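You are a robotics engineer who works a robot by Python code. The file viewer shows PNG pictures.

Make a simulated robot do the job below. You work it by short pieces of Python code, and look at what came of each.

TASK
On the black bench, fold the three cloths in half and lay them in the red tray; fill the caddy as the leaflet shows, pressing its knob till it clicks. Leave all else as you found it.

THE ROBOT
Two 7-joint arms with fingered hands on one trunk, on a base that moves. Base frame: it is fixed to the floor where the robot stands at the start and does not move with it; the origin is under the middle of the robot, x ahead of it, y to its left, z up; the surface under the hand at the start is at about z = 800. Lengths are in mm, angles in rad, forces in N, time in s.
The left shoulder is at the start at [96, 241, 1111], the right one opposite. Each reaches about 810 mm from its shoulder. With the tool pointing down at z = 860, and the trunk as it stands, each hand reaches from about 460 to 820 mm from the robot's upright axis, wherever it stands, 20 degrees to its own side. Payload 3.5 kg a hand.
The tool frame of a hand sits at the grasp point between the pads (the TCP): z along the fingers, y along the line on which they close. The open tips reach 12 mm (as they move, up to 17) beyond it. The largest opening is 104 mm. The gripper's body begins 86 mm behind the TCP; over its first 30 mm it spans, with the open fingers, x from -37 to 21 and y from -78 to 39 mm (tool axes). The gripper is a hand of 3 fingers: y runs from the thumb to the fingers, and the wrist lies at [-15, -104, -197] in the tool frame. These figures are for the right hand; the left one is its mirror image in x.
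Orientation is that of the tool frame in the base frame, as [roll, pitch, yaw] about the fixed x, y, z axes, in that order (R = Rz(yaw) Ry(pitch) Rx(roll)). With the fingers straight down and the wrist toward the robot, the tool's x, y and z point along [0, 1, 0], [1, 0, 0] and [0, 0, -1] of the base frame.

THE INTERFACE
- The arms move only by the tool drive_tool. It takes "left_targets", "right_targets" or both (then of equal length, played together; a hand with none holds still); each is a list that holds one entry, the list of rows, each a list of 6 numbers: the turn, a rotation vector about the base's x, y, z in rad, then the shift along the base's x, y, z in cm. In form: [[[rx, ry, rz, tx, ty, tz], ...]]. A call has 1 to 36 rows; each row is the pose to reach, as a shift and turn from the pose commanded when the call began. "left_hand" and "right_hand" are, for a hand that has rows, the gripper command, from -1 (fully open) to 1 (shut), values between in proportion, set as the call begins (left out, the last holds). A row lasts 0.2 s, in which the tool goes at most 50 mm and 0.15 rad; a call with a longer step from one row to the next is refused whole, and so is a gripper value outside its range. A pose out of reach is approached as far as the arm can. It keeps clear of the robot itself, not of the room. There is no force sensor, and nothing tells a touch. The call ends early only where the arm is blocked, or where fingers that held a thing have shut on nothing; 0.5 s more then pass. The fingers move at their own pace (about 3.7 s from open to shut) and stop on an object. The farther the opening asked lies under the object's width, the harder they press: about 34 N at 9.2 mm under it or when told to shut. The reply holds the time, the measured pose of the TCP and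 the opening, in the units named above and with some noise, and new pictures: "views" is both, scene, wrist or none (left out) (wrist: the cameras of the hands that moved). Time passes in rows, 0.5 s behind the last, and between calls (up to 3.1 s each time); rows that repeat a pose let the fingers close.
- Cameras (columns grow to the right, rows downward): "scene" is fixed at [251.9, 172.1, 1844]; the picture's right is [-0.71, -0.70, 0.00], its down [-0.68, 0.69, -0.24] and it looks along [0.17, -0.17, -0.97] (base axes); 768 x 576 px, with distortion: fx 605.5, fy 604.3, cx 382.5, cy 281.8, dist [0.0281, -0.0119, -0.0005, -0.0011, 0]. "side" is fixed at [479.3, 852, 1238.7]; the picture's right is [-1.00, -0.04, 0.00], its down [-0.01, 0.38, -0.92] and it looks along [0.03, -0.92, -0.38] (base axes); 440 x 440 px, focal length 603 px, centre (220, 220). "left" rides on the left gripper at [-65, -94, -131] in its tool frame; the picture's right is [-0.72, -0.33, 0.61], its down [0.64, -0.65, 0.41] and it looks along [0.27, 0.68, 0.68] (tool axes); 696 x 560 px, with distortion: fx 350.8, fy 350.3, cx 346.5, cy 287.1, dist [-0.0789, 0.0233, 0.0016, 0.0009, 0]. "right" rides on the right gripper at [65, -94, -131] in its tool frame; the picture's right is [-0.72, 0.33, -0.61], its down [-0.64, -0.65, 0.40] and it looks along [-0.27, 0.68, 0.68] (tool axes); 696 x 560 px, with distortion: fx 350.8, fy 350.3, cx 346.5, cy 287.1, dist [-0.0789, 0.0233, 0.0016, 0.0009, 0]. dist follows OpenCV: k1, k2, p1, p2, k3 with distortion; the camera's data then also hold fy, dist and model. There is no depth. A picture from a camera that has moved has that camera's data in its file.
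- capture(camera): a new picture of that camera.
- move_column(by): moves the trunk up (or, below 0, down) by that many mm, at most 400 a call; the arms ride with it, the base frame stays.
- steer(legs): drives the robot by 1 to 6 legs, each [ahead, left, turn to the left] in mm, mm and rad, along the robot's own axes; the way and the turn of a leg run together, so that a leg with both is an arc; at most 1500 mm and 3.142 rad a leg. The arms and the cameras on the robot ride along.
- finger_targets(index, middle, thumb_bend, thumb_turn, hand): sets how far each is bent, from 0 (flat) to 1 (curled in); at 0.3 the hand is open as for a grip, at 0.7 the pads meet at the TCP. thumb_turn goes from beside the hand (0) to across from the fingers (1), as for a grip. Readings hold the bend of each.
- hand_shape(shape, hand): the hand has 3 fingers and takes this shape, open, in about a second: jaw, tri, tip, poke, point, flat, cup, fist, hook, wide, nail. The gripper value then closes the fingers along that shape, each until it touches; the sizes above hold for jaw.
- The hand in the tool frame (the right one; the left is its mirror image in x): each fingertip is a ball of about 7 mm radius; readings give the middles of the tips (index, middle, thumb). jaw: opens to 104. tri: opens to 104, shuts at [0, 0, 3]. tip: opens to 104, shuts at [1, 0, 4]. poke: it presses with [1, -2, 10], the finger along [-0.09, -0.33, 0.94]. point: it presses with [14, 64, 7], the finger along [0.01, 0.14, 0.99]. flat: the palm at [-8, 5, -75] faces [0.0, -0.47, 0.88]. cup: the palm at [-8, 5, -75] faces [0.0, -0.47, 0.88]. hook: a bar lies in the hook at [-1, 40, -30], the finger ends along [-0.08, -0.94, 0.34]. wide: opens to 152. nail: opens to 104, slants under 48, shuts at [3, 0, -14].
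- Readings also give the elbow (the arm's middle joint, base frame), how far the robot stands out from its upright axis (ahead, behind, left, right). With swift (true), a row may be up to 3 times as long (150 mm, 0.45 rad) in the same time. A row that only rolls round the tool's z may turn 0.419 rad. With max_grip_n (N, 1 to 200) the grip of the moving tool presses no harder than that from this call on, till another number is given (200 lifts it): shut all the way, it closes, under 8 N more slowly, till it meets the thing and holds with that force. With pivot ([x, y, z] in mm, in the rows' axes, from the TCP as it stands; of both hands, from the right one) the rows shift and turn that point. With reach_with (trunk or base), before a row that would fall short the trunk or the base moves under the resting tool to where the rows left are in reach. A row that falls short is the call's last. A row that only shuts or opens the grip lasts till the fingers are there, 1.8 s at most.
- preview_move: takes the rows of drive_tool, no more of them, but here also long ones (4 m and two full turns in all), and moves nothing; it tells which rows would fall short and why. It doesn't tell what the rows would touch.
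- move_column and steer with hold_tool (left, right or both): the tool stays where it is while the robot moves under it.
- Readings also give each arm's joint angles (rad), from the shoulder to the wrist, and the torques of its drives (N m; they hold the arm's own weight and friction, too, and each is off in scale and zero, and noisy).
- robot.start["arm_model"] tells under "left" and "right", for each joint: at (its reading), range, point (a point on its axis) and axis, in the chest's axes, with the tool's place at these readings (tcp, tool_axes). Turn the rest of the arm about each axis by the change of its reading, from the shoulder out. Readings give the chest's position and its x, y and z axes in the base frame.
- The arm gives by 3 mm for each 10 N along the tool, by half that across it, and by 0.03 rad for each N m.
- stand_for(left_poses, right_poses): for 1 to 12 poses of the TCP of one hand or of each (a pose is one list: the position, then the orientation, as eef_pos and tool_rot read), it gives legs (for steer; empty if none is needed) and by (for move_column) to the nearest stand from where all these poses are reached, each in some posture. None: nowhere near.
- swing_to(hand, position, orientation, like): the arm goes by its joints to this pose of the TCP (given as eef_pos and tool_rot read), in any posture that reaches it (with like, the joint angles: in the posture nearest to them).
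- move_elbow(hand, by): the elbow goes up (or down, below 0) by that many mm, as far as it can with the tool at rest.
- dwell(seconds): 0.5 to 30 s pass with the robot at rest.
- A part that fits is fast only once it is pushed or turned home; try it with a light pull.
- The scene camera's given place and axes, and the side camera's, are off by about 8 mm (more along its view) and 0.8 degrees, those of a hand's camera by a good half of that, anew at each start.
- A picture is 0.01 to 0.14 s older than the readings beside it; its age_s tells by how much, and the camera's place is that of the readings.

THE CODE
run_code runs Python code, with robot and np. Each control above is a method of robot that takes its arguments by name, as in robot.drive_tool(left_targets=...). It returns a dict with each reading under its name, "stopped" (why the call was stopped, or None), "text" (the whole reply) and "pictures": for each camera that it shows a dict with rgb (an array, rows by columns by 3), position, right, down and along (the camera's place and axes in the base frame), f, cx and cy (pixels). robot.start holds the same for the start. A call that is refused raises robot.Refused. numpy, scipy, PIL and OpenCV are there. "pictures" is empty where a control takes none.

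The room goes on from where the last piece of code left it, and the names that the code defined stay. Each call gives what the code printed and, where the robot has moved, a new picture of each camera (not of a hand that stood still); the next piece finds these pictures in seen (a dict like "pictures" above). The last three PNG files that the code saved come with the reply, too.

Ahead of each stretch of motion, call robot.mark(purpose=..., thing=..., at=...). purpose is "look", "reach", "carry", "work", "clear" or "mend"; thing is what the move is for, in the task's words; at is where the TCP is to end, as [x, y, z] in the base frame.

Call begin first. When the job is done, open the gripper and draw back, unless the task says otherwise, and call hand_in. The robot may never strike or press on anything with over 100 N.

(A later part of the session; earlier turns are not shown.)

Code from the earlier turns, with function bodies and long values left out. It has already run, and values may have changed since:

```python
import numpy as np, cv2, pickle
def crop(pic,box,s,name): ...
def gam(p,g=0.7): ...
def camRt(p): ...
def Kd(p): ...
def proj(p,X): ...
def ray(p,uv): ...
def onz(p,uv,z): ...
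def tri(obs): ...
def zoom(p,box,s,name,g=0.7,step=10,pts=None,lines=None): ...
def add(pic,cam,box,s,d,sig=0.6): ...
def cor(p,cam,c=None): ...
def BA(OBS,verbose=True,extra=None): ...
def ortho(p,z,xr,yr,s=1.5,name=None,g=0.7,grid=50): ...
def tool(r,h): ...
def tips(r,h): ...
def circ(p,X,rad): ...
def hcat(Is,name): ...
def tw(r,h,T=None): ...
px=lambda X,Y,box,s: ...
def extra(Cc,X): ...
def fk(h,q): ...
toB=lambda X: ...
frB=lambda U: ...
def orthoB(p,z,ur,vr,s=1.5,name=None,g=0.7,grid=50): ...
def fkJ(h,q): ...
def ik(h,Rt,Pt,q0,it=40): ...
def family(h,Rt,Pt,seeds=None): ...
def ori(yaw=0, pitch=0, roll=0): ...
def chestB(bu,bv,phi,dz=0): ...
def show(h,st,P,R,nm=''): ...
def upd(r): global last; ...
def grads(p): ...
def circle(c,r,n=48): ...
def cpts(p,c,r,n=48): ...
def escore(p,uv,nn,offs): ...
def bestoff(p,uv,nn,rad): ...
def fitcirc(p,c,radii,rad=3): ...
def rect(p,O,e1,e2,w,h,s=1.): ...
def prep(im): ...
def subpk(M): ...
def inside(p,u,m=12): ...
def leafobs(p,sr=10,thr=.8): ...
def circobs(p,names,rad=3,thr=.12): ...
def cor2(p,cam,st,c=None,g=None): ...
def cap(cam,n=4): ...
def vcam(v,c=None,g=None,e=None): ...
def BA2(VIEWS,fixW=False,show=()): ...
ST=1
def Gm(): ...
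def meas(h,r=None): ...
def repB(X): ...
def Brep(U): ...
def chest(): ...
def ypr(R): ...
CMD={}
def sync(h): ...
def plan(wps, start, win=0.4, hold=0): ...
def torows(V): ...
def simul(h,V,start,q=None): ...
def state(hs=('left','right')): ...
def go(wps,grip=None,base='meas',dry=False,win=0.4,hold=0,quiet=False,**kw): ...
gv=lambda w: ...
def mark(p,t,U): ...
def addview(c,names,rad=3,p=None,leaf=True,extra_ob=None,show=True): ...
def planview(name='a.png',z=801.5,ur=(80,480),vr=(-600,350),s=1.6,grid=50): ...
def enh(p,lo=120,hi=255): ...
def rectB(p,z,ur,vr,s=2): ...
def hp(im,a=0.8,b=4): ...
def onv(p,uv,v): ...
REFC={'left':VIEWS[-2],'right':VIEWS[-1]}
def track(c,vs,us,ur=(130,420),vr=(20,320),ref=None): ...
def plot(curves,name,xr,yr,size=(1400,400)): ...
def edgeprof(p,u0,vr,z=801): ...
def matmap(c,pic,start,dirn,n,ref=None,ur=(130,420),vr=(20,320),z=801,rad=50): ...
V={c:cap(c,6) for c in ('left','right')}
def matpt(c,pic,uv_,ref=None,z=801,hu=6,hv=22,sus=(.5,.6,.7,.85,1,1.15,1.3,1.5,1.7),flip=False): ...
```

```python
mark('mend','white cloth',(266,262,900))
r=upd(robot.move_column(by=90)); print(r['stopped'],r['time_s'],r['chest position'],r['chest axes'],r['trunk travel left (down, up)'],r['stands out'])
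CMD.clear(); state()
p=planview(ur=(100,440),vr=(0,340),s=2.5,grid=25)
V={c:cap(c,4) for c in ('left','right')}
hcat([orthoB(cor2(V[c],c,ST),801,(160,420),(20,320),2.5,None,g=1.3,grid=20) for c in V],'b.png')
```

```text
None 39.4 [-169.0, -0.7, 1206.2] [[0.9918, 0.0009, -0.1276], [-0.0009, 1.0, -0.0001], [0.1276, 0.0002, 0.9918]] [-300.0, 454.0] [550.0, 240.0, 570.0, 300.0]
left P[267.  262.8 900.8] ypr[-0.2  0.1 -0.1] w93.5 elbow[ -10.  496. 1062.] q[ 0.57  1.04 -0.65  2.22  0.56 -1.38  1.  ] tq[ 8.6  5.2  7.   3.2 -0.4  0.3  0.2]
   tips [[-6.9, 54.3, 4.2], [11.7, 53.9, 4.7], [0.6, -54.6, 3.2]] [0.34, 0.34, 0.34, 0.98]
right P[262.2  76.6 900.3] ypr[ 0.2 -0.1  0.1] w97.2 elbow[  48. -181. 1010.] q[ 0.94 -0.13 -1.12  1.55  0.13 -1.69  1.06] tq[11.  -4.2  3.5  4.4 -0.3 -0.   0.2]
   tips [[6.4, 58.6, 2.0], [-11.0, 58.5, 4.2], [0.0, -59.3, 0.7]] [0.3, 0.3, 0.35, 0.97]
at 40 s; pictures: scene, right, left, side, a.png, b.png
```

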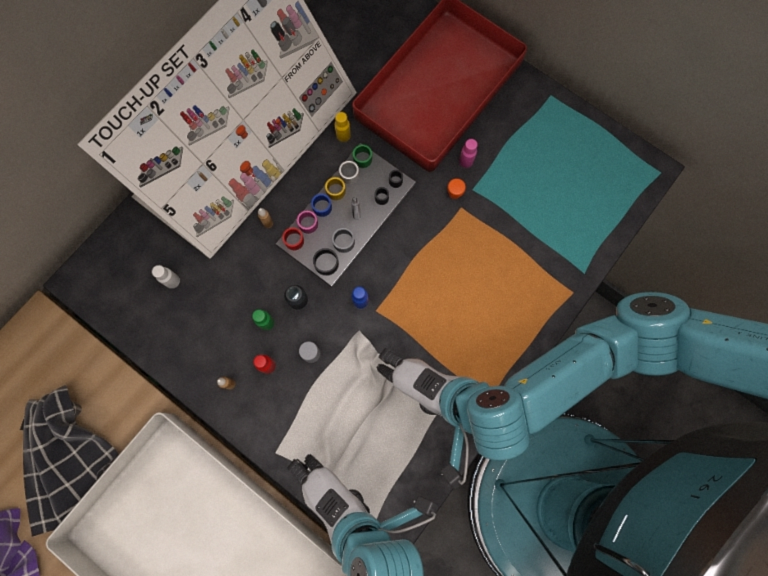

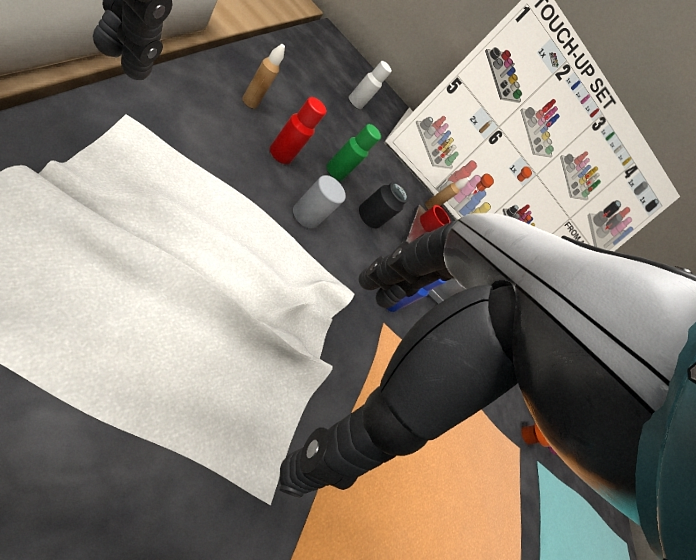

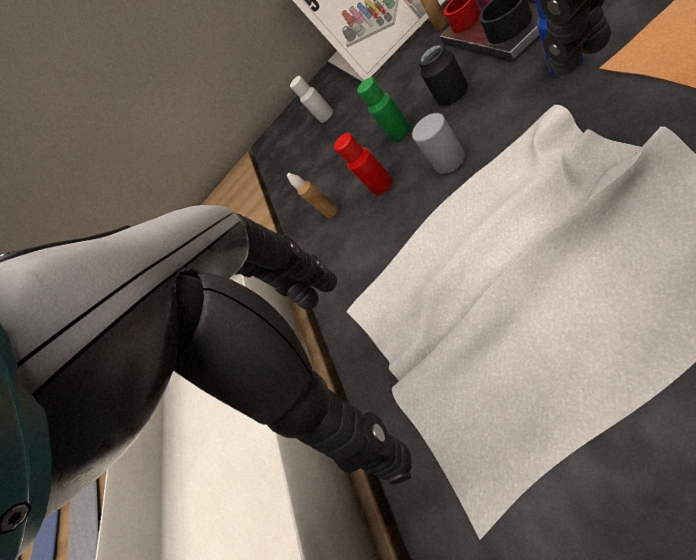

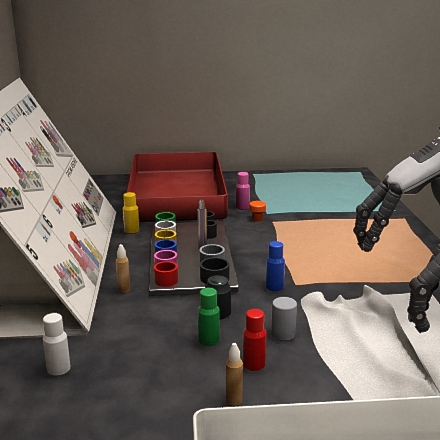

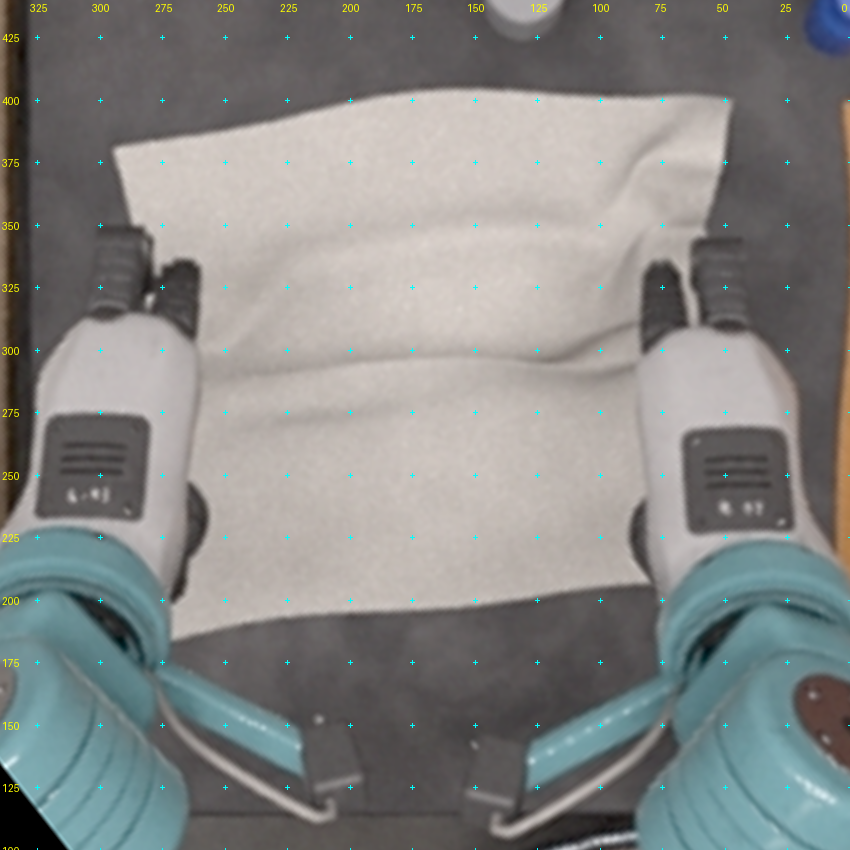

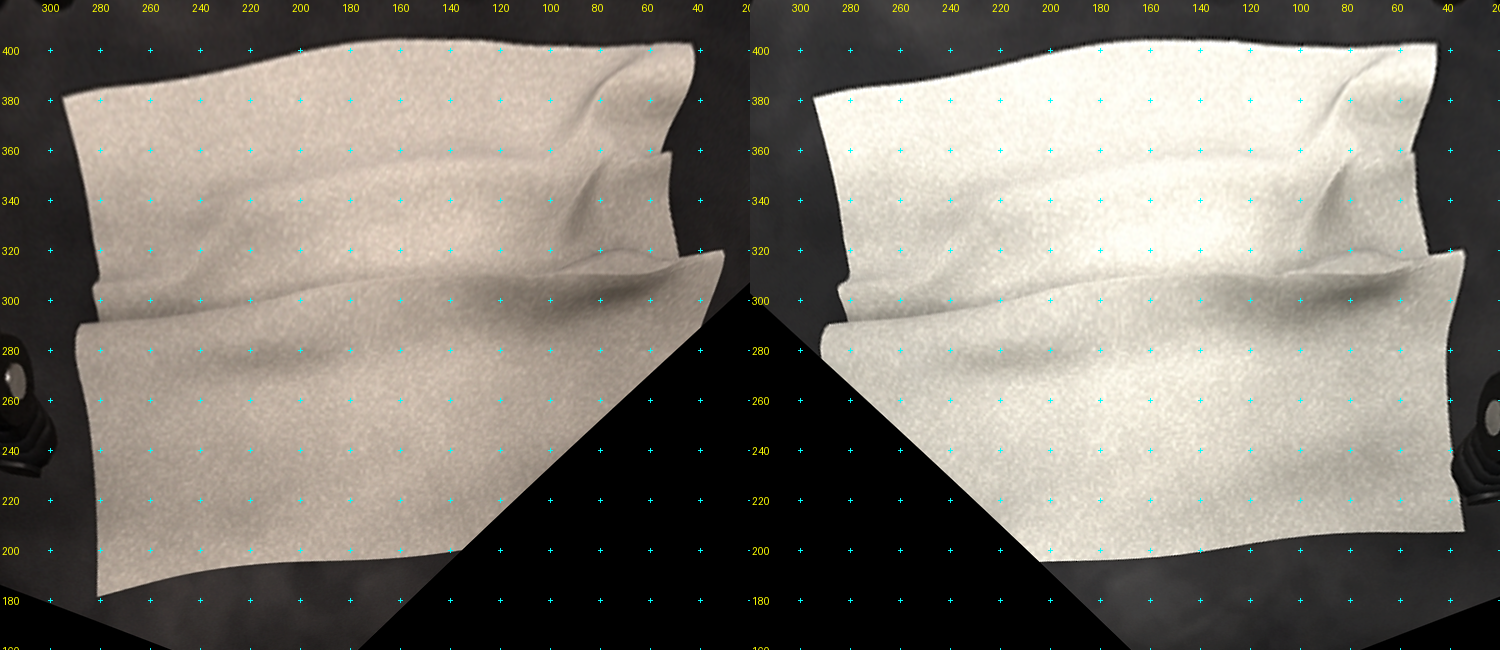

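```python
wp=[({'left':((241,254,850),ori()),'right':((254,72,850),ori())},40),({'left':((241,254,822),ori()),'right':((254,72,822),ori())},25),({'left':((241,254,810.5),ori()),'right':((254,72,810.5),ori())},25)]
go(wp+[({'left':((183,254,810.5),ori()),'right':((192,72,810.5),ori())},40)],dry=True)
mark('mend','white cloth',(241,254,812))
r=go(wp,grip={'left':gv(26),'right':gv(26)})
```

```text
rows 25 every row is in reach
left 
left max ik err 0.0 elbow [[-10, 496, 1062], [-26, 495, 1049], [-34, 491, 1037], [-47, 495, 1036], [-65, 507, 1046], [-65, 507, 1046]] q [ 0.23  1.08 -0.75  2.32  0.18 -1.24  1.22]
right max ik err 0.0 elbow [[48, -181, 1010], [35, -189, 993], [26, -191, 984], [13, -196, 972], [-2, -204, 960], [-2, -204, 960]] q [ 0.72 -0.03 -1.29  1.66 -0.04 -1.62  1.2 ]
t 46.0
left P[240.9 253.6 812.8] ypr[-0.1  0.2  0.3] w24.0 elbow[ -37.  489. 1032.] q[ 0.38  0.99 -0.74  2.14  0.31 -1.21  1.09] tq[5.9 4.7 4.6 2.6 0.1 0.4 0.1] err[-0.1 -0.4  2.3]
   tips [[-5.9, 20.0, 3.8], [10.9, 18.3, 4.2], [-0.3, -20.8, 3.1]] [0.6, 0.6, 0.6, 1.0]
right P[253.7  71.9 812.5] ypr[-0.2  0.1  0.1] w26.8 elbow[  68. -209. 1032.] q[ 1.09 -0.04 -1.53  1.44  0.32 -1.43  1.42] tq[10.6 -2.7  3.8  2.7 -0.2 -0.1  0.2] err[-0.3 -0.1  2. ]
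   tips [[6.2, 20.4, 4.2], [-11.0, 20.2, 3.9], [-0.3, -20.9, 3.0]] [0.6, 0.6, 0.59, 1.0]
at 46 s; pictures: scene, right, left, side
```

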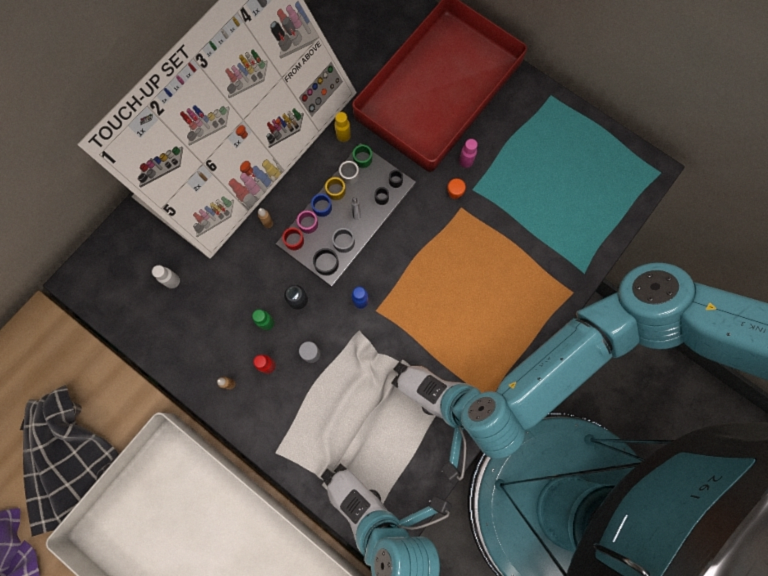

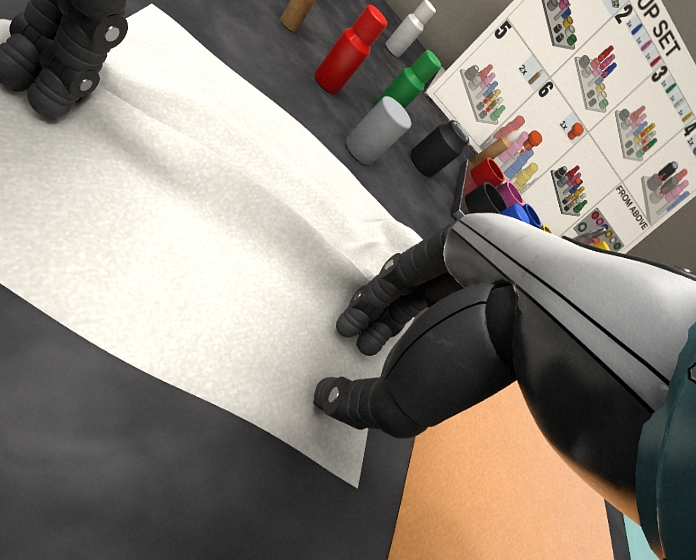

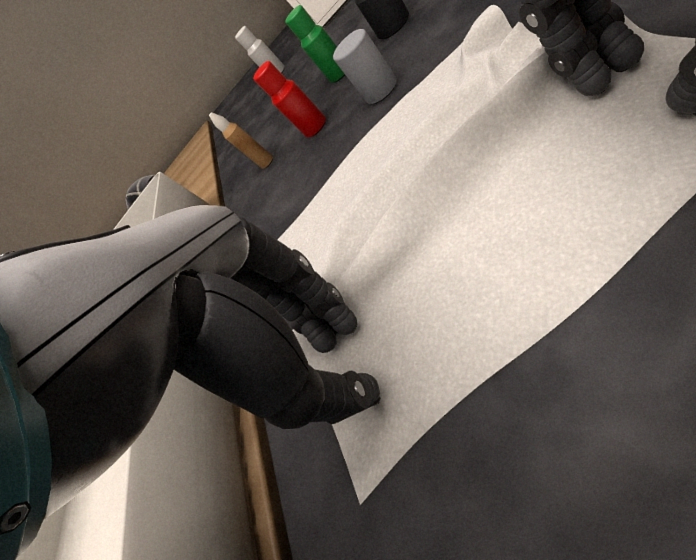

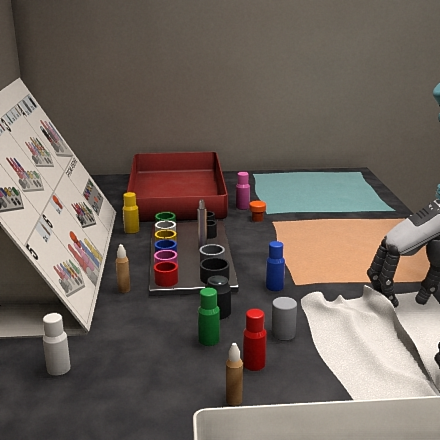

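```python
mark('mend','white cloth',(185,254,812))
r=go([({'left':((185,256,810.8),ori()),'right':((193,74,810.8),ori())},40)],base='cmd')
p=planview(ur=(100,440),vr=(0,340),s=2.5,grid=25)
```

```text
t 48.5
left P[184.6 255.5 812.3] ypr[-0.1 -0.1  0.3] w26.8 elbow[ -66.  508. 1048.] q[ 0.22  1.08 -0.74  2.31  0.2  -1.23  1.22] tq[ 4.9  4.7  4.2  3.5 -0.1  0.2  0.1] err[-0.4 -0.5  1.5]
   tips [[-6.0, 17.4, 2.8], [11.0, 20.1, 2.9], [0.1, -20.2, 2.4]] [0.62, 0.61, 0.6, 1.0]
right P[193.6  73.9 812.5] ypr[-0.3  0.2  0.1] w27.4 elbow[  56. -218. 1016.] q[ 1.03 -0.   -1.58  1.65  0.25 -1.59  1.52] tq[ 7.7 -3.4  3.2  3.1  0.1 -0.2  0.2] err[ 0.6 -0.1  1.7]
   tips [[6.3, 18.6, 3.8], [-11.2, 21.7, 3.1], [-0.3, -20.9, 3.0]] [0.61, 0.59, 0.59, 1.0]
at 48 s; pictures: scene, right, left, side, a.png
```

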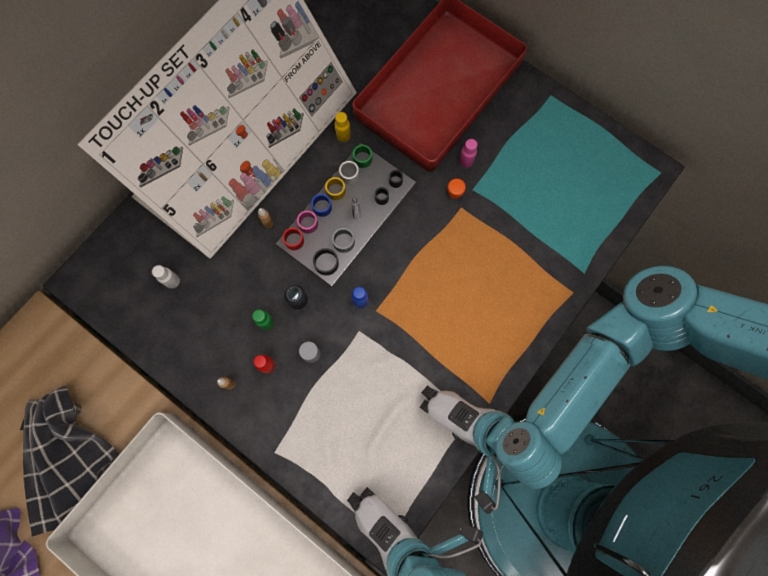

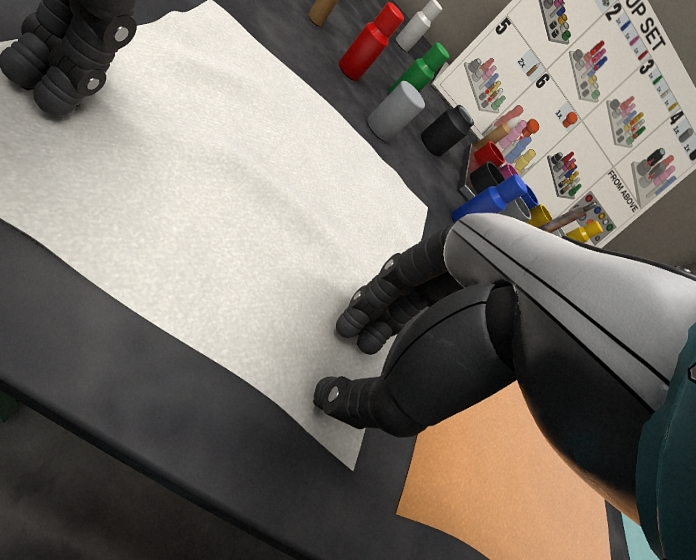

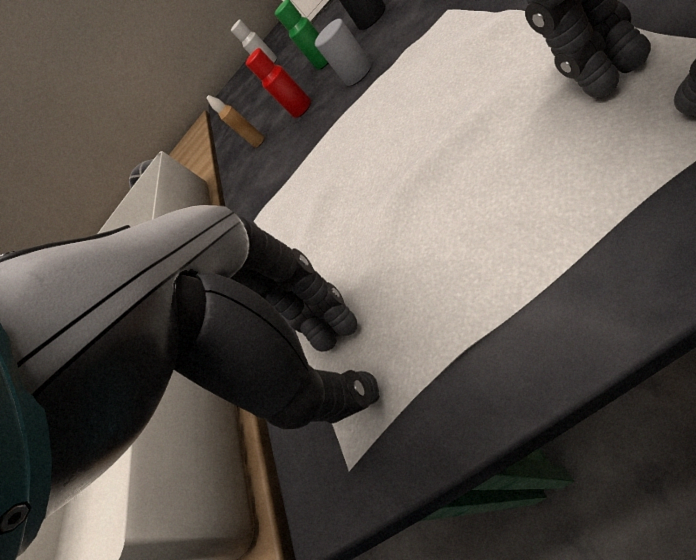

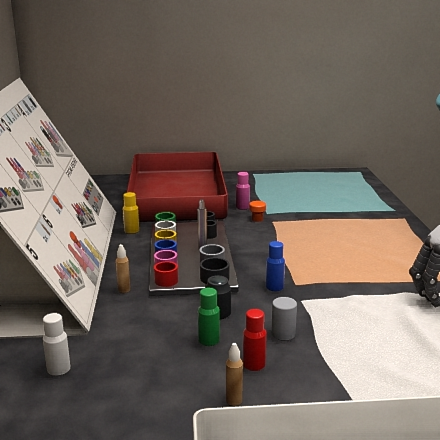

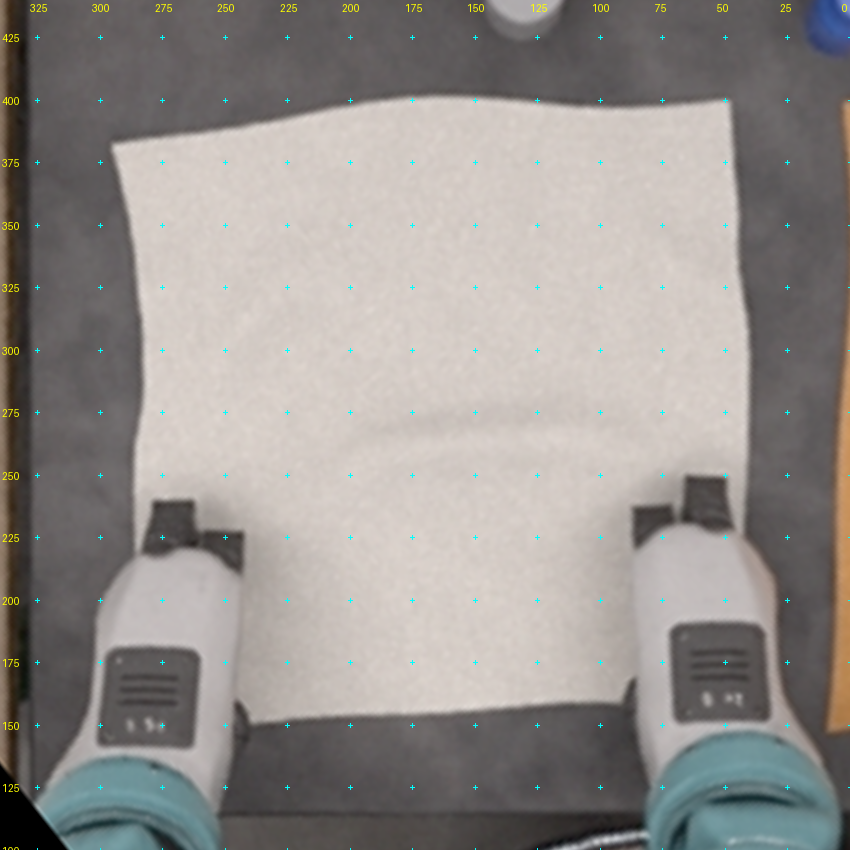

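```python
mark('mend','white cloth',(262,258,826))
r=go([({'left':((171,256,810.8),ori()),'right':((178,74,810.8),ori())},40),({'left':((171,256,828),ori()),'right':((178,74,828),ori())},50),({'left':((260,258,828),ori(3)),'right':((271,75,828),ori(3))},120)],base='cmd')
p=planview(ur=(100,440),vr=(0,340),s=2.5,grid=25)
track('left',(235,210),range(200,340,10)); track('right',(100,130),range(200,340,10))
```

```text
t 50.9
left P[259.7 257.8 828.6] ypr[ 3.  -0.2  0.2] w25.2 elbow[ -26.  481. 1029.] q[ 0.43  0.95 -0.7   2.12  0.36 -1.28  1.07] tq[ 7.8  5.2  6.3  4.1 -0.5  0.5  0.2] err[-0.3 -0.2  0.6]
   tips [[-5.9, 19.9, 3.9], [11.1, 20.3, 4.5], [0.2, -21.9, 2.7]] [0.6, 0.6, 0.6, 1.0]
right P[271.   74.6 829.1] ypr[ 2.9 -0.   0.1] w23.8 elbow[  75. -209. 1043.] q[ 1.13 -0.04 -1.5   1.41  0.37 -1.39  1.33] tq[11.7 -2.6  4.2  2.8 -0.4 -0.   0.2] err[ 0.  -0.4  1.1]
   tips [[5.7, 20.5, 3.7], [-11.4, 19.8, 5.1], [0.0, -20.2, 3.0]] [0.6, 0.6, 0.62, 1.0]
left 235  280:(-11,-3) 290:(-10,-2) 300:(-10,-1) 310:(-9,0)
left 210  280:(-9,-2) 300:(-8,-1) 310:(-8,0) 320:(-8,1) 330:(-8,1)
right 100  200:(3,-7) 210:(3,-6) 220:(3,-5) 230:(2,-4) 240:(2,-3) 250:(3,-3) 260:(4,-3) 280:(1,-1) 290:(1,-0) 300:(1,-0)
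right 130  200:(1,-8) 210:(1,-7) 220:(1,-6) 230:(1,-5) 240:(1,-4) 250:(2,-3) 260:(3,-3) 300:(-2,-0) 310:(-2,-0) 330:(-3,1)
at 51 s; pictures: scene, right, left, side, a.png
```

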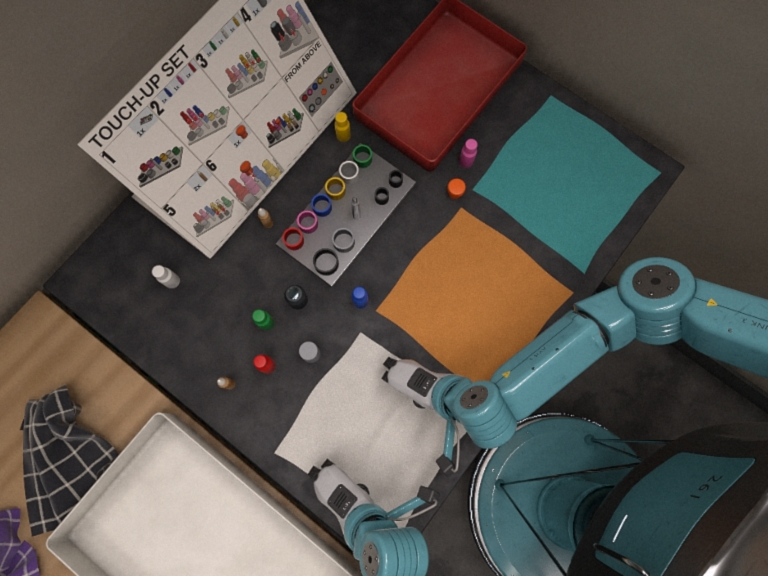

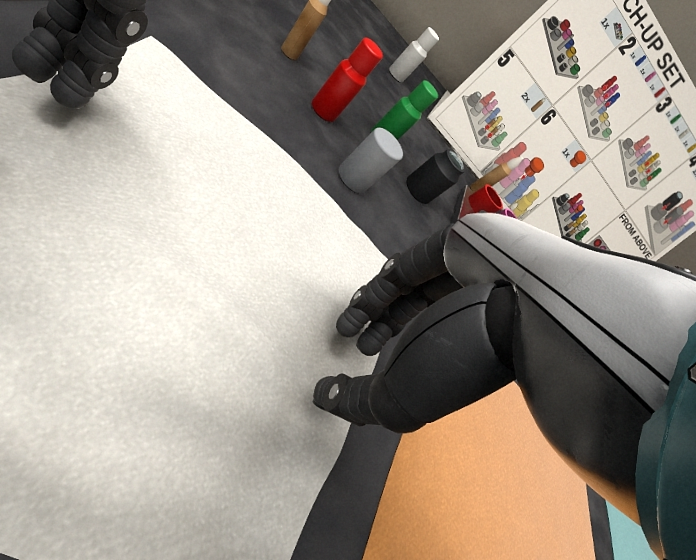

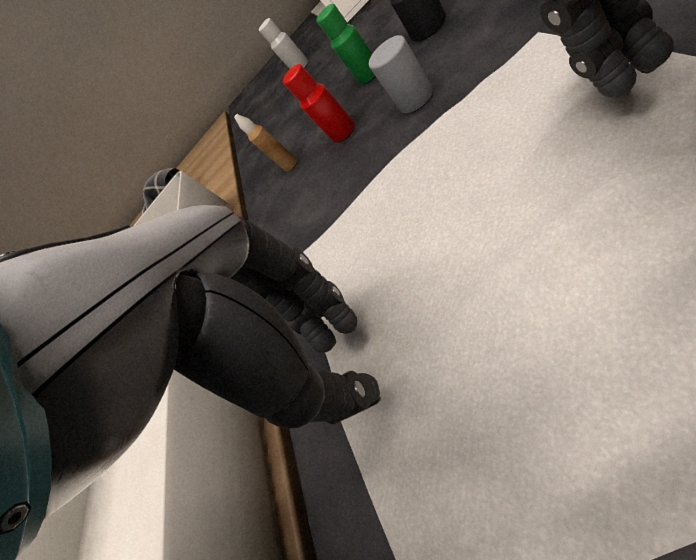

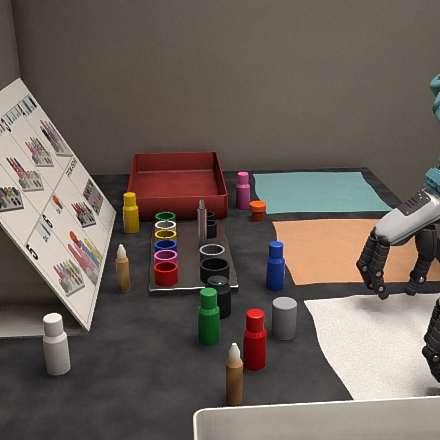

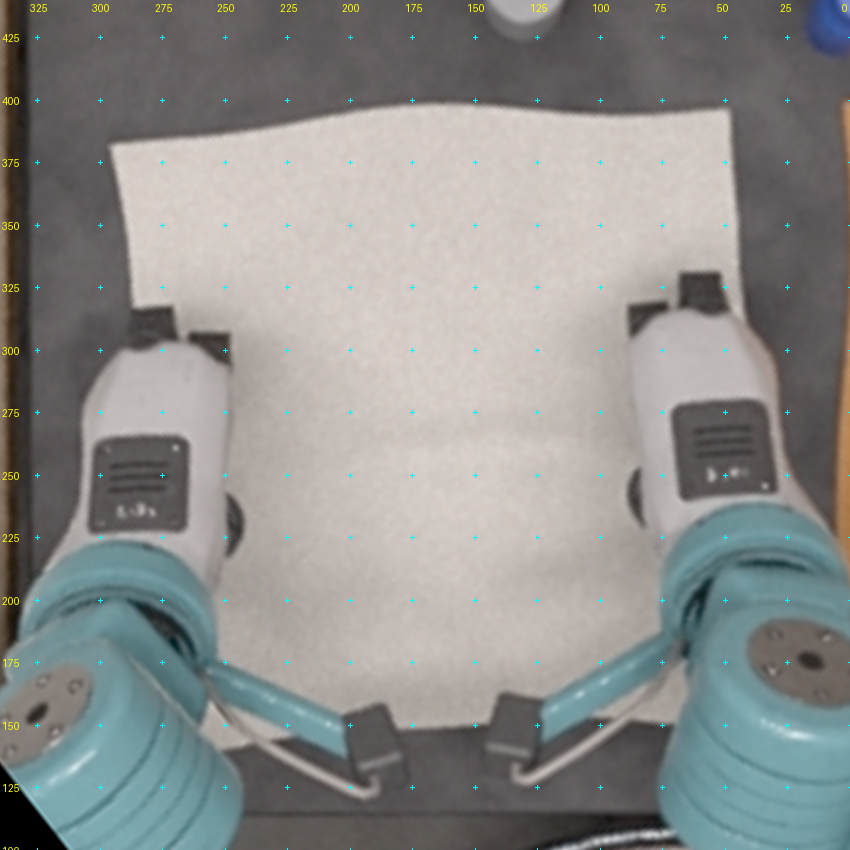

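```python
mark('reach','white cloth',(265,258,812))
r=go([({'left':((265,258,822),ori(3,1)),'right':((275,75,822),ori(3,1))},40),({'left':((265,258,811),ori(3,1)),'right':((275,75,811),ori(3,1))},30)])
mark('work','white cloth',(275,75,812))
r=upd(robot.finger_targets(index=.72,middle=.72,thumb_bend=.72,hand='right')); print(r['stopped'],r['time_s']); state(['right'])
p=planview(ur=(100,440),vr=(0,340),s=2.5,grid=25)
track('left',(235,210),range(200,340,10)); track('right',(100,130),range(200,340,10))
```

```text
t 52.4
left P[264.9 257.4 813. ] ypr[ 3.   1.2 -0. ] w25.3 elbow[ -29.  476. 1021.] q[ 0.41  0.92 -0.72  2.07  0.3  -1.23  1.07] tq[ 6.6  4.3  4.8  2.9 -0.2  0.2  0.1] err[-0.1 -0.6  2. ]
   tips [[-5.9, 19.9, 3.9], [11.1, 20.3, 4.5], [0.2, -21.9, 2.7]] [0.6, 0.6, 0.6, 1.0]
right P[274.6  75.9 812.8] ypr[ 2.9  0.9 -0. ] w26.1 elbow[  70. -205. 1037.] q[ 1.1  -0.05 -1.51  1.36  0.33 -1.34  1.34] tq[10.1 -2.8  3.6  1.7 -0.3 -0.1  0.2] err[-0.4  0.9  1.8]
   tips [[5.7, 20.5, 3.7], [-11.4, 19.8, 5.1], [0.0, -20.2, 3.0]] [0.6, 0.6, 0.6, 1.0]
None 53.3
right P[273.9  75.8 812.1] ypr[ 2.9  0.9 -0.1] w0.0 elbow[  70. -205. 1036.] q[ 1.1  -0.05 -1.52  1.36  0.33 -1.34  1.34] tq[10.6 -1.7  3.8  1.7 -0.5 -0.2  0.2] err[-1.1  0.8  1.1]
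   tips [[5.7, 5.3, 2.9], [-10.9, 2.9, 1.3], [1.6, -7.3, 2.1]] [0.71, 0.72, 0.69, 1.0]
left 235  300:(-10,-1) 310:(-9,-0)
left 210  280:(-9,-3) 300:(-9,-1) 310:(-9,-0) 320:(-8,0) 330:(-8,1)
right 100  290:(2,-0) 300:(3,0)
right 130  240:(3,-4) 250:(4,-3) 260:(5,-3) 330:(-3,1)
at 53 s; pictures: scene, right, left, side, a.png
```

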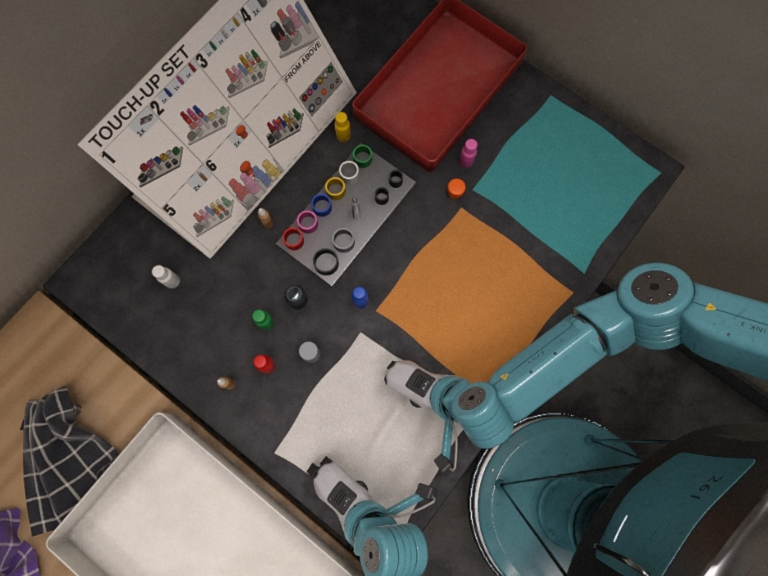

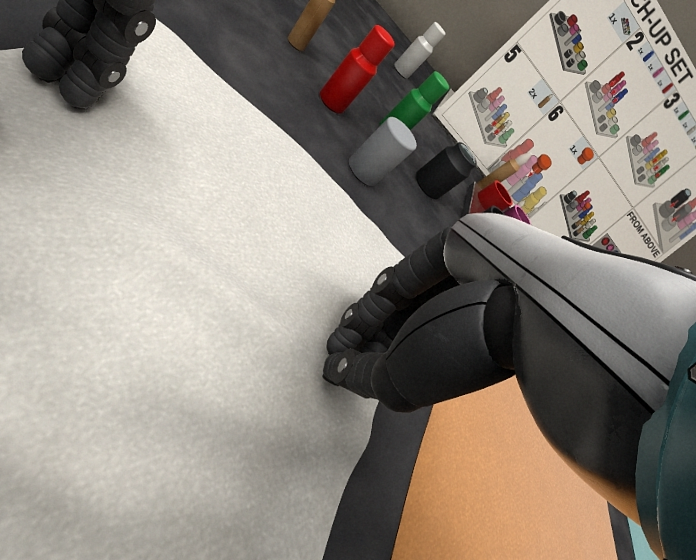

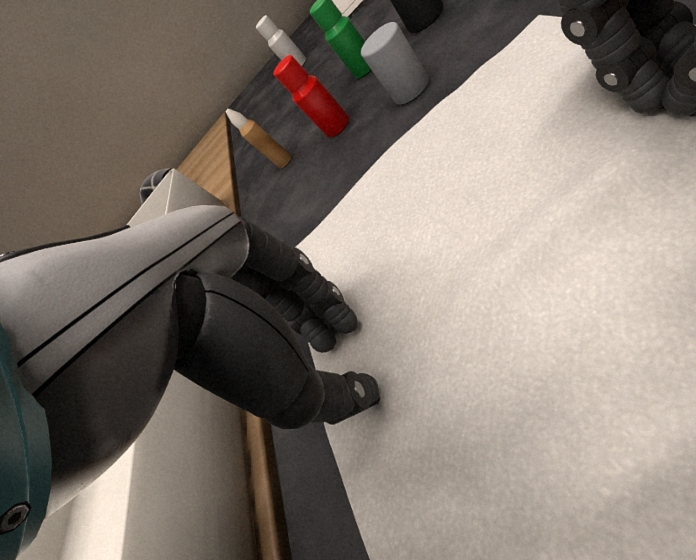

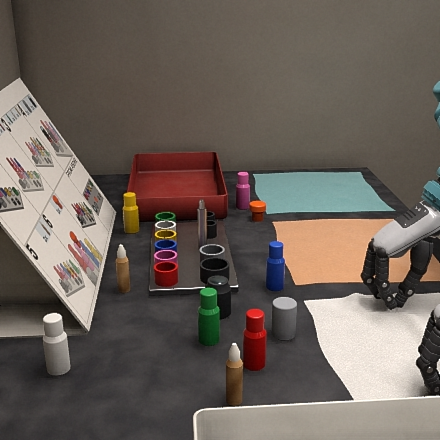

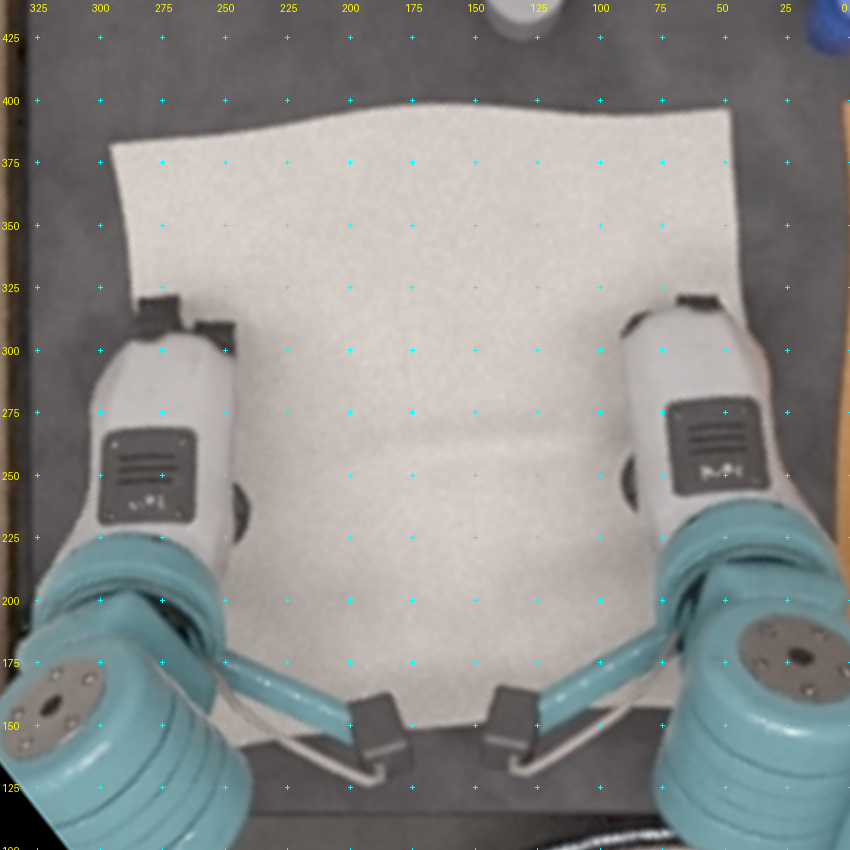

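```python
mark('mend','white cloth',(263,258,812))
r=go([({'left':((263.5,257,820),ori(3,.2)),'right':((275.5,75,820),ori(3,.2))},30),({'left':((263.5,257,820),ori(3,.2))},30,.2)],grip={'left':gv(40),'right':gv(40)},quiet=True)
r=go([({'left':((263.5,257,809.8),ori(3,.2)),'right':((275.5,75,809.8),ori(3,.2))},25)])
def fing(h,b,tb=None):
    r=upd(robot.finger_targets(index=b,middle=b,thumb_bend=b if tb is None else tb,hand=h))
    if r['stopped']: print('STOP',r['stopped'])
    return r
mark('work','white cloth',(275,75,812))
fing('right',.60); state(['right'])
track('right',(100,130),range(200,340,10))
zoom(cap('side'),(290,230,440,410),4,'b.png',g=1,step=0)
```

```text
t 55.8
left P[263.4 256.9 812.4] ypr[3.  0.1 0.1] w40.4 elbow[ -25.  477. 1024.] q[ 0.44  0.94 -0.74  2.07  0.32 -1.24  1.08] tq[ 5.7  3.5  4.   2.8 -0.1  0.5  0.2] err[-0.1 -0.1  2.6]
   tips [[-5.4, 27.0, 3.5], [11.3, 25.8, 4.1], [0.2, -27.7, 2.8]] [0.55, 0.55, 0.54, 1.0]
right P[276.1  75.4 812.3] ypr[ 3.3  0.4 -0.1] w40.8 elbow[  71. -205. 1036.] q[ 1.1  -0.05 -1.5   1.35  0.34 -1.33  1.32] tq[ 9.4 -2.2  3.3  1.7  0.1 -0.2  0.1] err[0.6 0.4 2.5]
   tips [[6.4, 26.2, 3.4], [-10.9, 26.6, 4.6], [0.2, -28.1, 3.1]] [0.55, 0.55, 0.53, 1.0]
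right P[277.3  75.5 812.7] ypr[ 3.3  0.6 -0.2] w31.6 elbow[  71. -205. 1036.] q[ 1.1  -0.05 -1.5   1.35  0.34 -1.33  1.32] tq[ 8.2 -2.7  2.9  2.3  0.4 -0.4  0.1] err[1.8 0.5 2.9]
   tips [[6.2, 23.7, 4.7], [-11.0, 20.3, 3.8], [0.0, -22.1, 3.8]] [0.56, 0.6, 0.58, 1.0]
right 100  270:(-10,-2) 280:(-11,-2) 290:(-10,-2) 300:(-10,-2) 310:(-38,9)
right 130  240:(2,-4) 250:(2,-3) 280:(-11,-2) 290:(-10,-3) 300:(-10,-3) 310:(-11,-3) 320:(-10,-3) 330:(-10,-3)
at 57 s; pictures: scene, right, left, side, b.png
```

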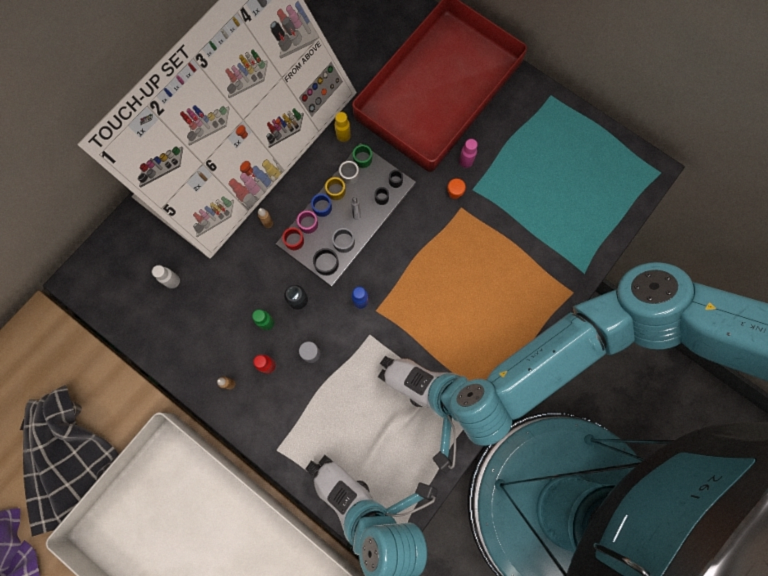

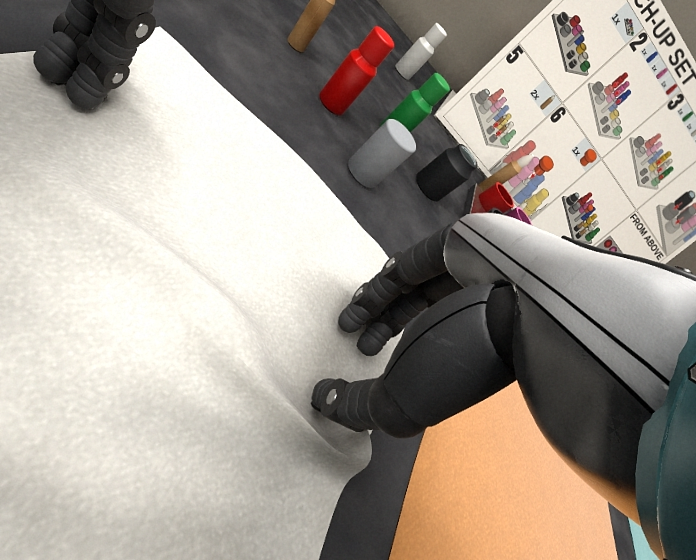

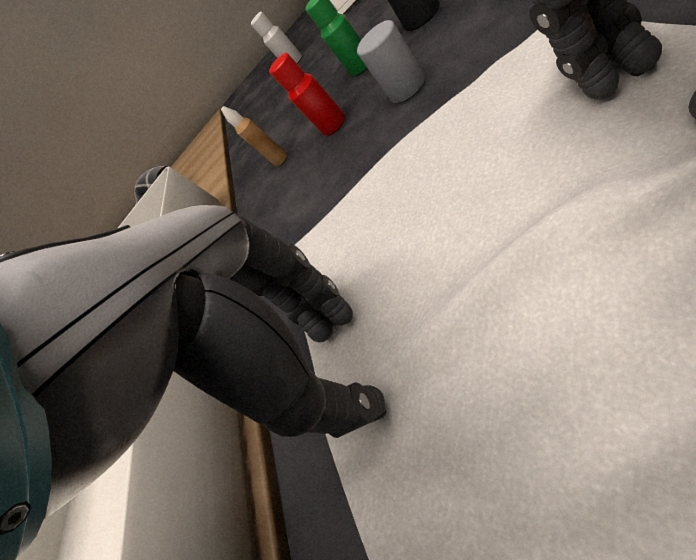

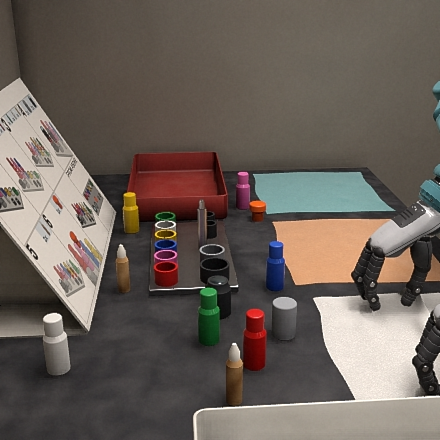

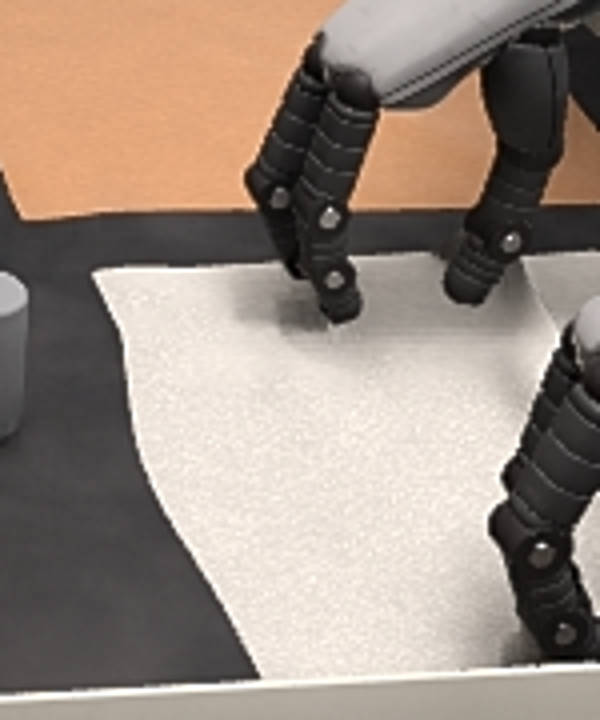

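```python
def tr2(c,pts,pic=None,z=801,ref=None,thr=.62,org=(0,0)):
    ur,vr=(130+org[0],420+org[0]),(20+org[1],320+org[1]); pic=pic or cap(c,6)
    R0=rectB(vcam(ref or REFC[c]),801,ur,vr); I0=hp(R0,.8,2.5); hu,hv=7,16
    g0=R0.max(2).astype(float); ok=cv2.erode((g0>0.55*np.percentile(g0,80)).astype(np.uint8),np.ones((2*hu+5,2*hv+5),np.uint8))[hu:-hu,hv:-hv]
    I1=hp(rectB(cor2(pic,c,ST),z,ur,vr),.8,2.5); out=[]
    for u_,v_ in pts:
        j=(ur[1]-u_)*2; i=(vr[1]-v_)*2; best=(0,)
        for su in (.8,1,1.2,1.45):
            for sh in (-.3,-.15,0,.15,.3):
                for ro in (-.16,-.08,0,.08,.16):
                    sv=1+max(0,su-1)*.15
                    M=np.array([[sv,sh,i-hv*sv-hu*sh],[ro,su,j-hu*su-hv*ro]],np.float32)
                    T=cv2.warpAffine(I1,M,(2*hv+1,2*hu+1),flags=cv2.INTER_LINEAR|cv2.WARP_INVERSE_MAP)
                    if T.std()<.3 : continue
                    lo=max(0,int(i)-hv-30); jo=max(0,int(j)-hu-110)
                    Mx=cv2.matchTemplate(I0[jo:int(j)+hu+130,lo:int(i)+30+hv],T,cv2.TM_CCOEFF_NORMED); Mx*=ok[jo:jo+Mx.shape[0],lo:lo+Mx.shape[1]]; jj,ii=np.unravel_index(Mx.argmax(),Mx.shape)
                    if Mx.max()>best[0]: best=(float(Mx.max()),ur[1]-(jj+jo+hu)/2,vr[1]-(ii+lo+hv)/2)
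        if best[0]>thr: out.append('%d>%.0f'%(u_,best[1]))
    print(c,'v',pts[0][1],' '.join(out))
pl=cap('left',6); pr=cap('right',6)
for v_ in (238,200): tr2('left',[(u,v_) for u in range(200,320,10)],pl)
for v_ in (140,98): tr2('right',[(u,v_) for u in range(200,320,10)],pr)
hcat([orthoB(cor2(q,c,ST),801,(160,420),(20,320),2.5,None,g=1.6,grid=20) for c,q in (('left',pl),('right',pr))],'b.png')
p=planview(ur=(100,440),vr=(0,340),s=2.5,grid=25)
```

```text
left v 238 200>210 210>220 220>230 230>241 270>284 280>294 290>304 300>314 310>324
left v 200 200>205 210>215 220>225 230>235 240>244 250>252 270>282 280>292 290>302 300>313 310>323
right v 140 200>198 210>208 220>218 230>228 240>238 250>248 260>256 280>291 290>301 300>311 310>321
right v 98 200>194 210>204 220>214 230>224 240>236 260>270 270>280 280>290 290>300 300>310 310>322
at 57 s; pictures: b.png, a.png
```

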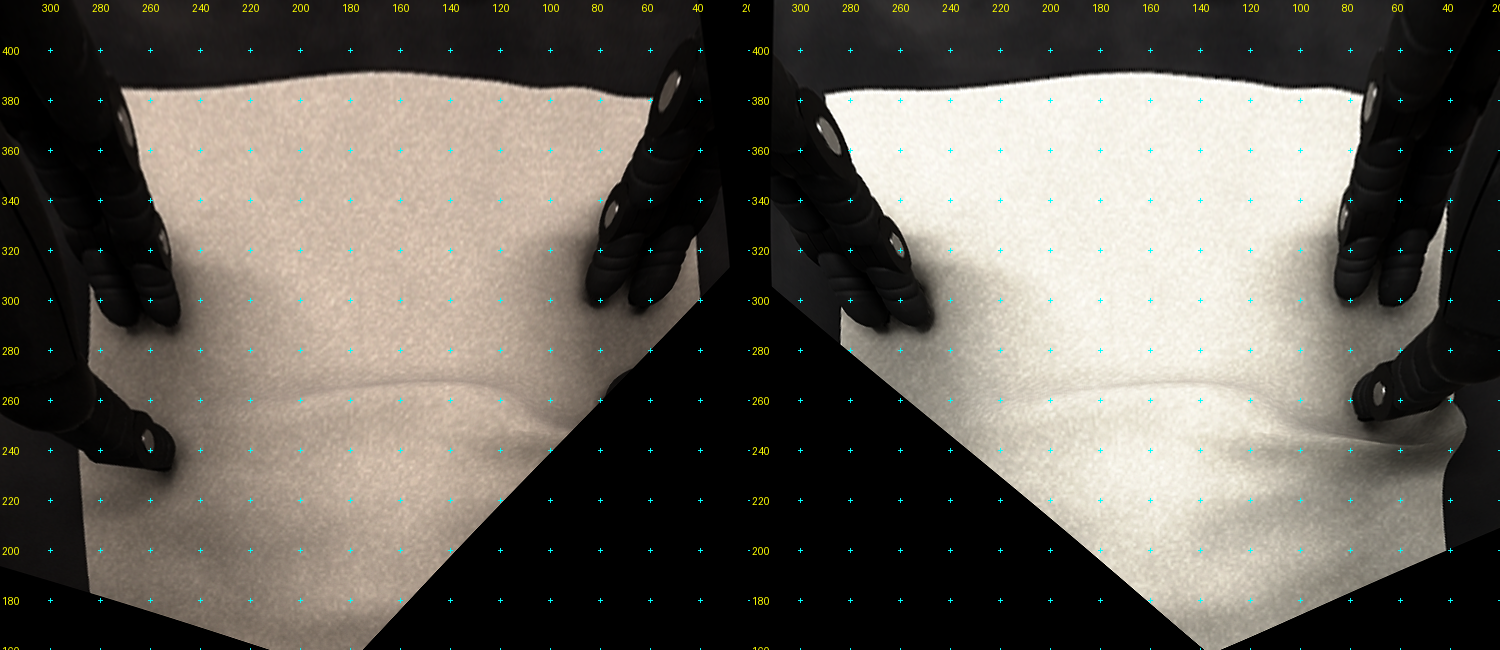

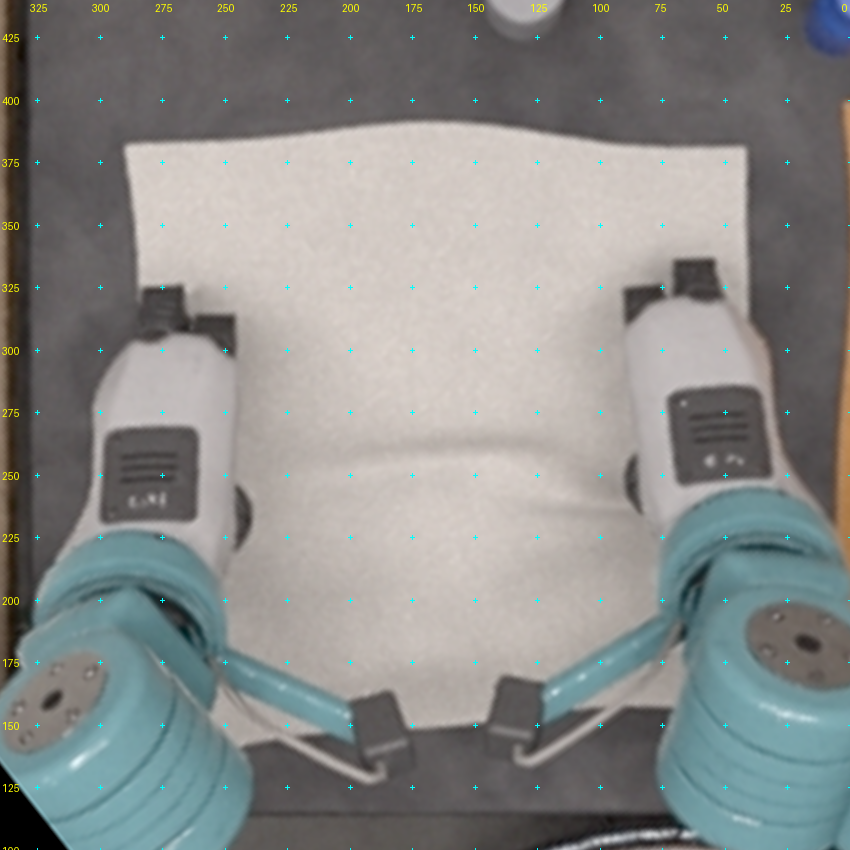

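```python
mark('work','white cloth',(287,258,815))
r=go([({'left':((264,257,813.2),ori(3,5)),'right':((277,75,835),ori(3,0))},50,.5),({'left':((286,258,813.2),ori(3,5))},15)],base='cmd')
pl=cap('left',6); pr=cap('right',6)
for v_ in (238,200): tr2('left',[(u,v_) for u in range(220,330,8)],pl)
hcat([orthoB(cor2(q,c,ST),801,(160,420),(20,320),2.5,None,g=1.6,grid=20) for c,q in (('left',pl),('right',pr))],'b.png')
p=planview(ur=(100,440),vr=(0,340),s=2.5,grid=25)
```

```text
t 60.0
left P[284.8 257.3 814.8] ypr[2.8 4.8 0.5] w39.6 elbow[ -25.  474. 1021.] q[ 0.43  0.92 -0.73  2.03  0.24 -1.17  1.09] tq[ 7.8  4.   5.3  2.2 -0.6  0.2  0. ] err[-1.2 -0.7  1.6]
   tips [[-6.0, 27.2, 2.6], [10.2, 26.8, 3.5], [0.4, -26.5, 3.5]] [0.55, 0.54, 0.55, 1.0]
right P[277.   75.2 835.2] ypr[ 3.3  0.2 -0.1] w27.1 elbow[  78. -209. 1048.] q[ 1.14 -0.04 -1.49  1.4   0.39 -1.38  1.32] tq[11.7 -2.9  4.5  2.5 -0.4 -0.1  0.2] err[0.  0.2 0.2]
   tips [[6.4, 20.2, 3.7], [-11.0, 20.3, 3.8], [0.0, -22.1, 3.8]] [0.6, 0.6, 0.59, 1.0]
left v 238 220>211 228>220 236>228 244>236 252>244 300>298 316>329 324>338
left v 200 220>212 228>220 236>228 244>236 252>244 260>250 268>256 276>282 284>290 292>296 300>302 316>329 324>338
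at 60 s; pictures: scene, right, left, side, b.png, a.png
```

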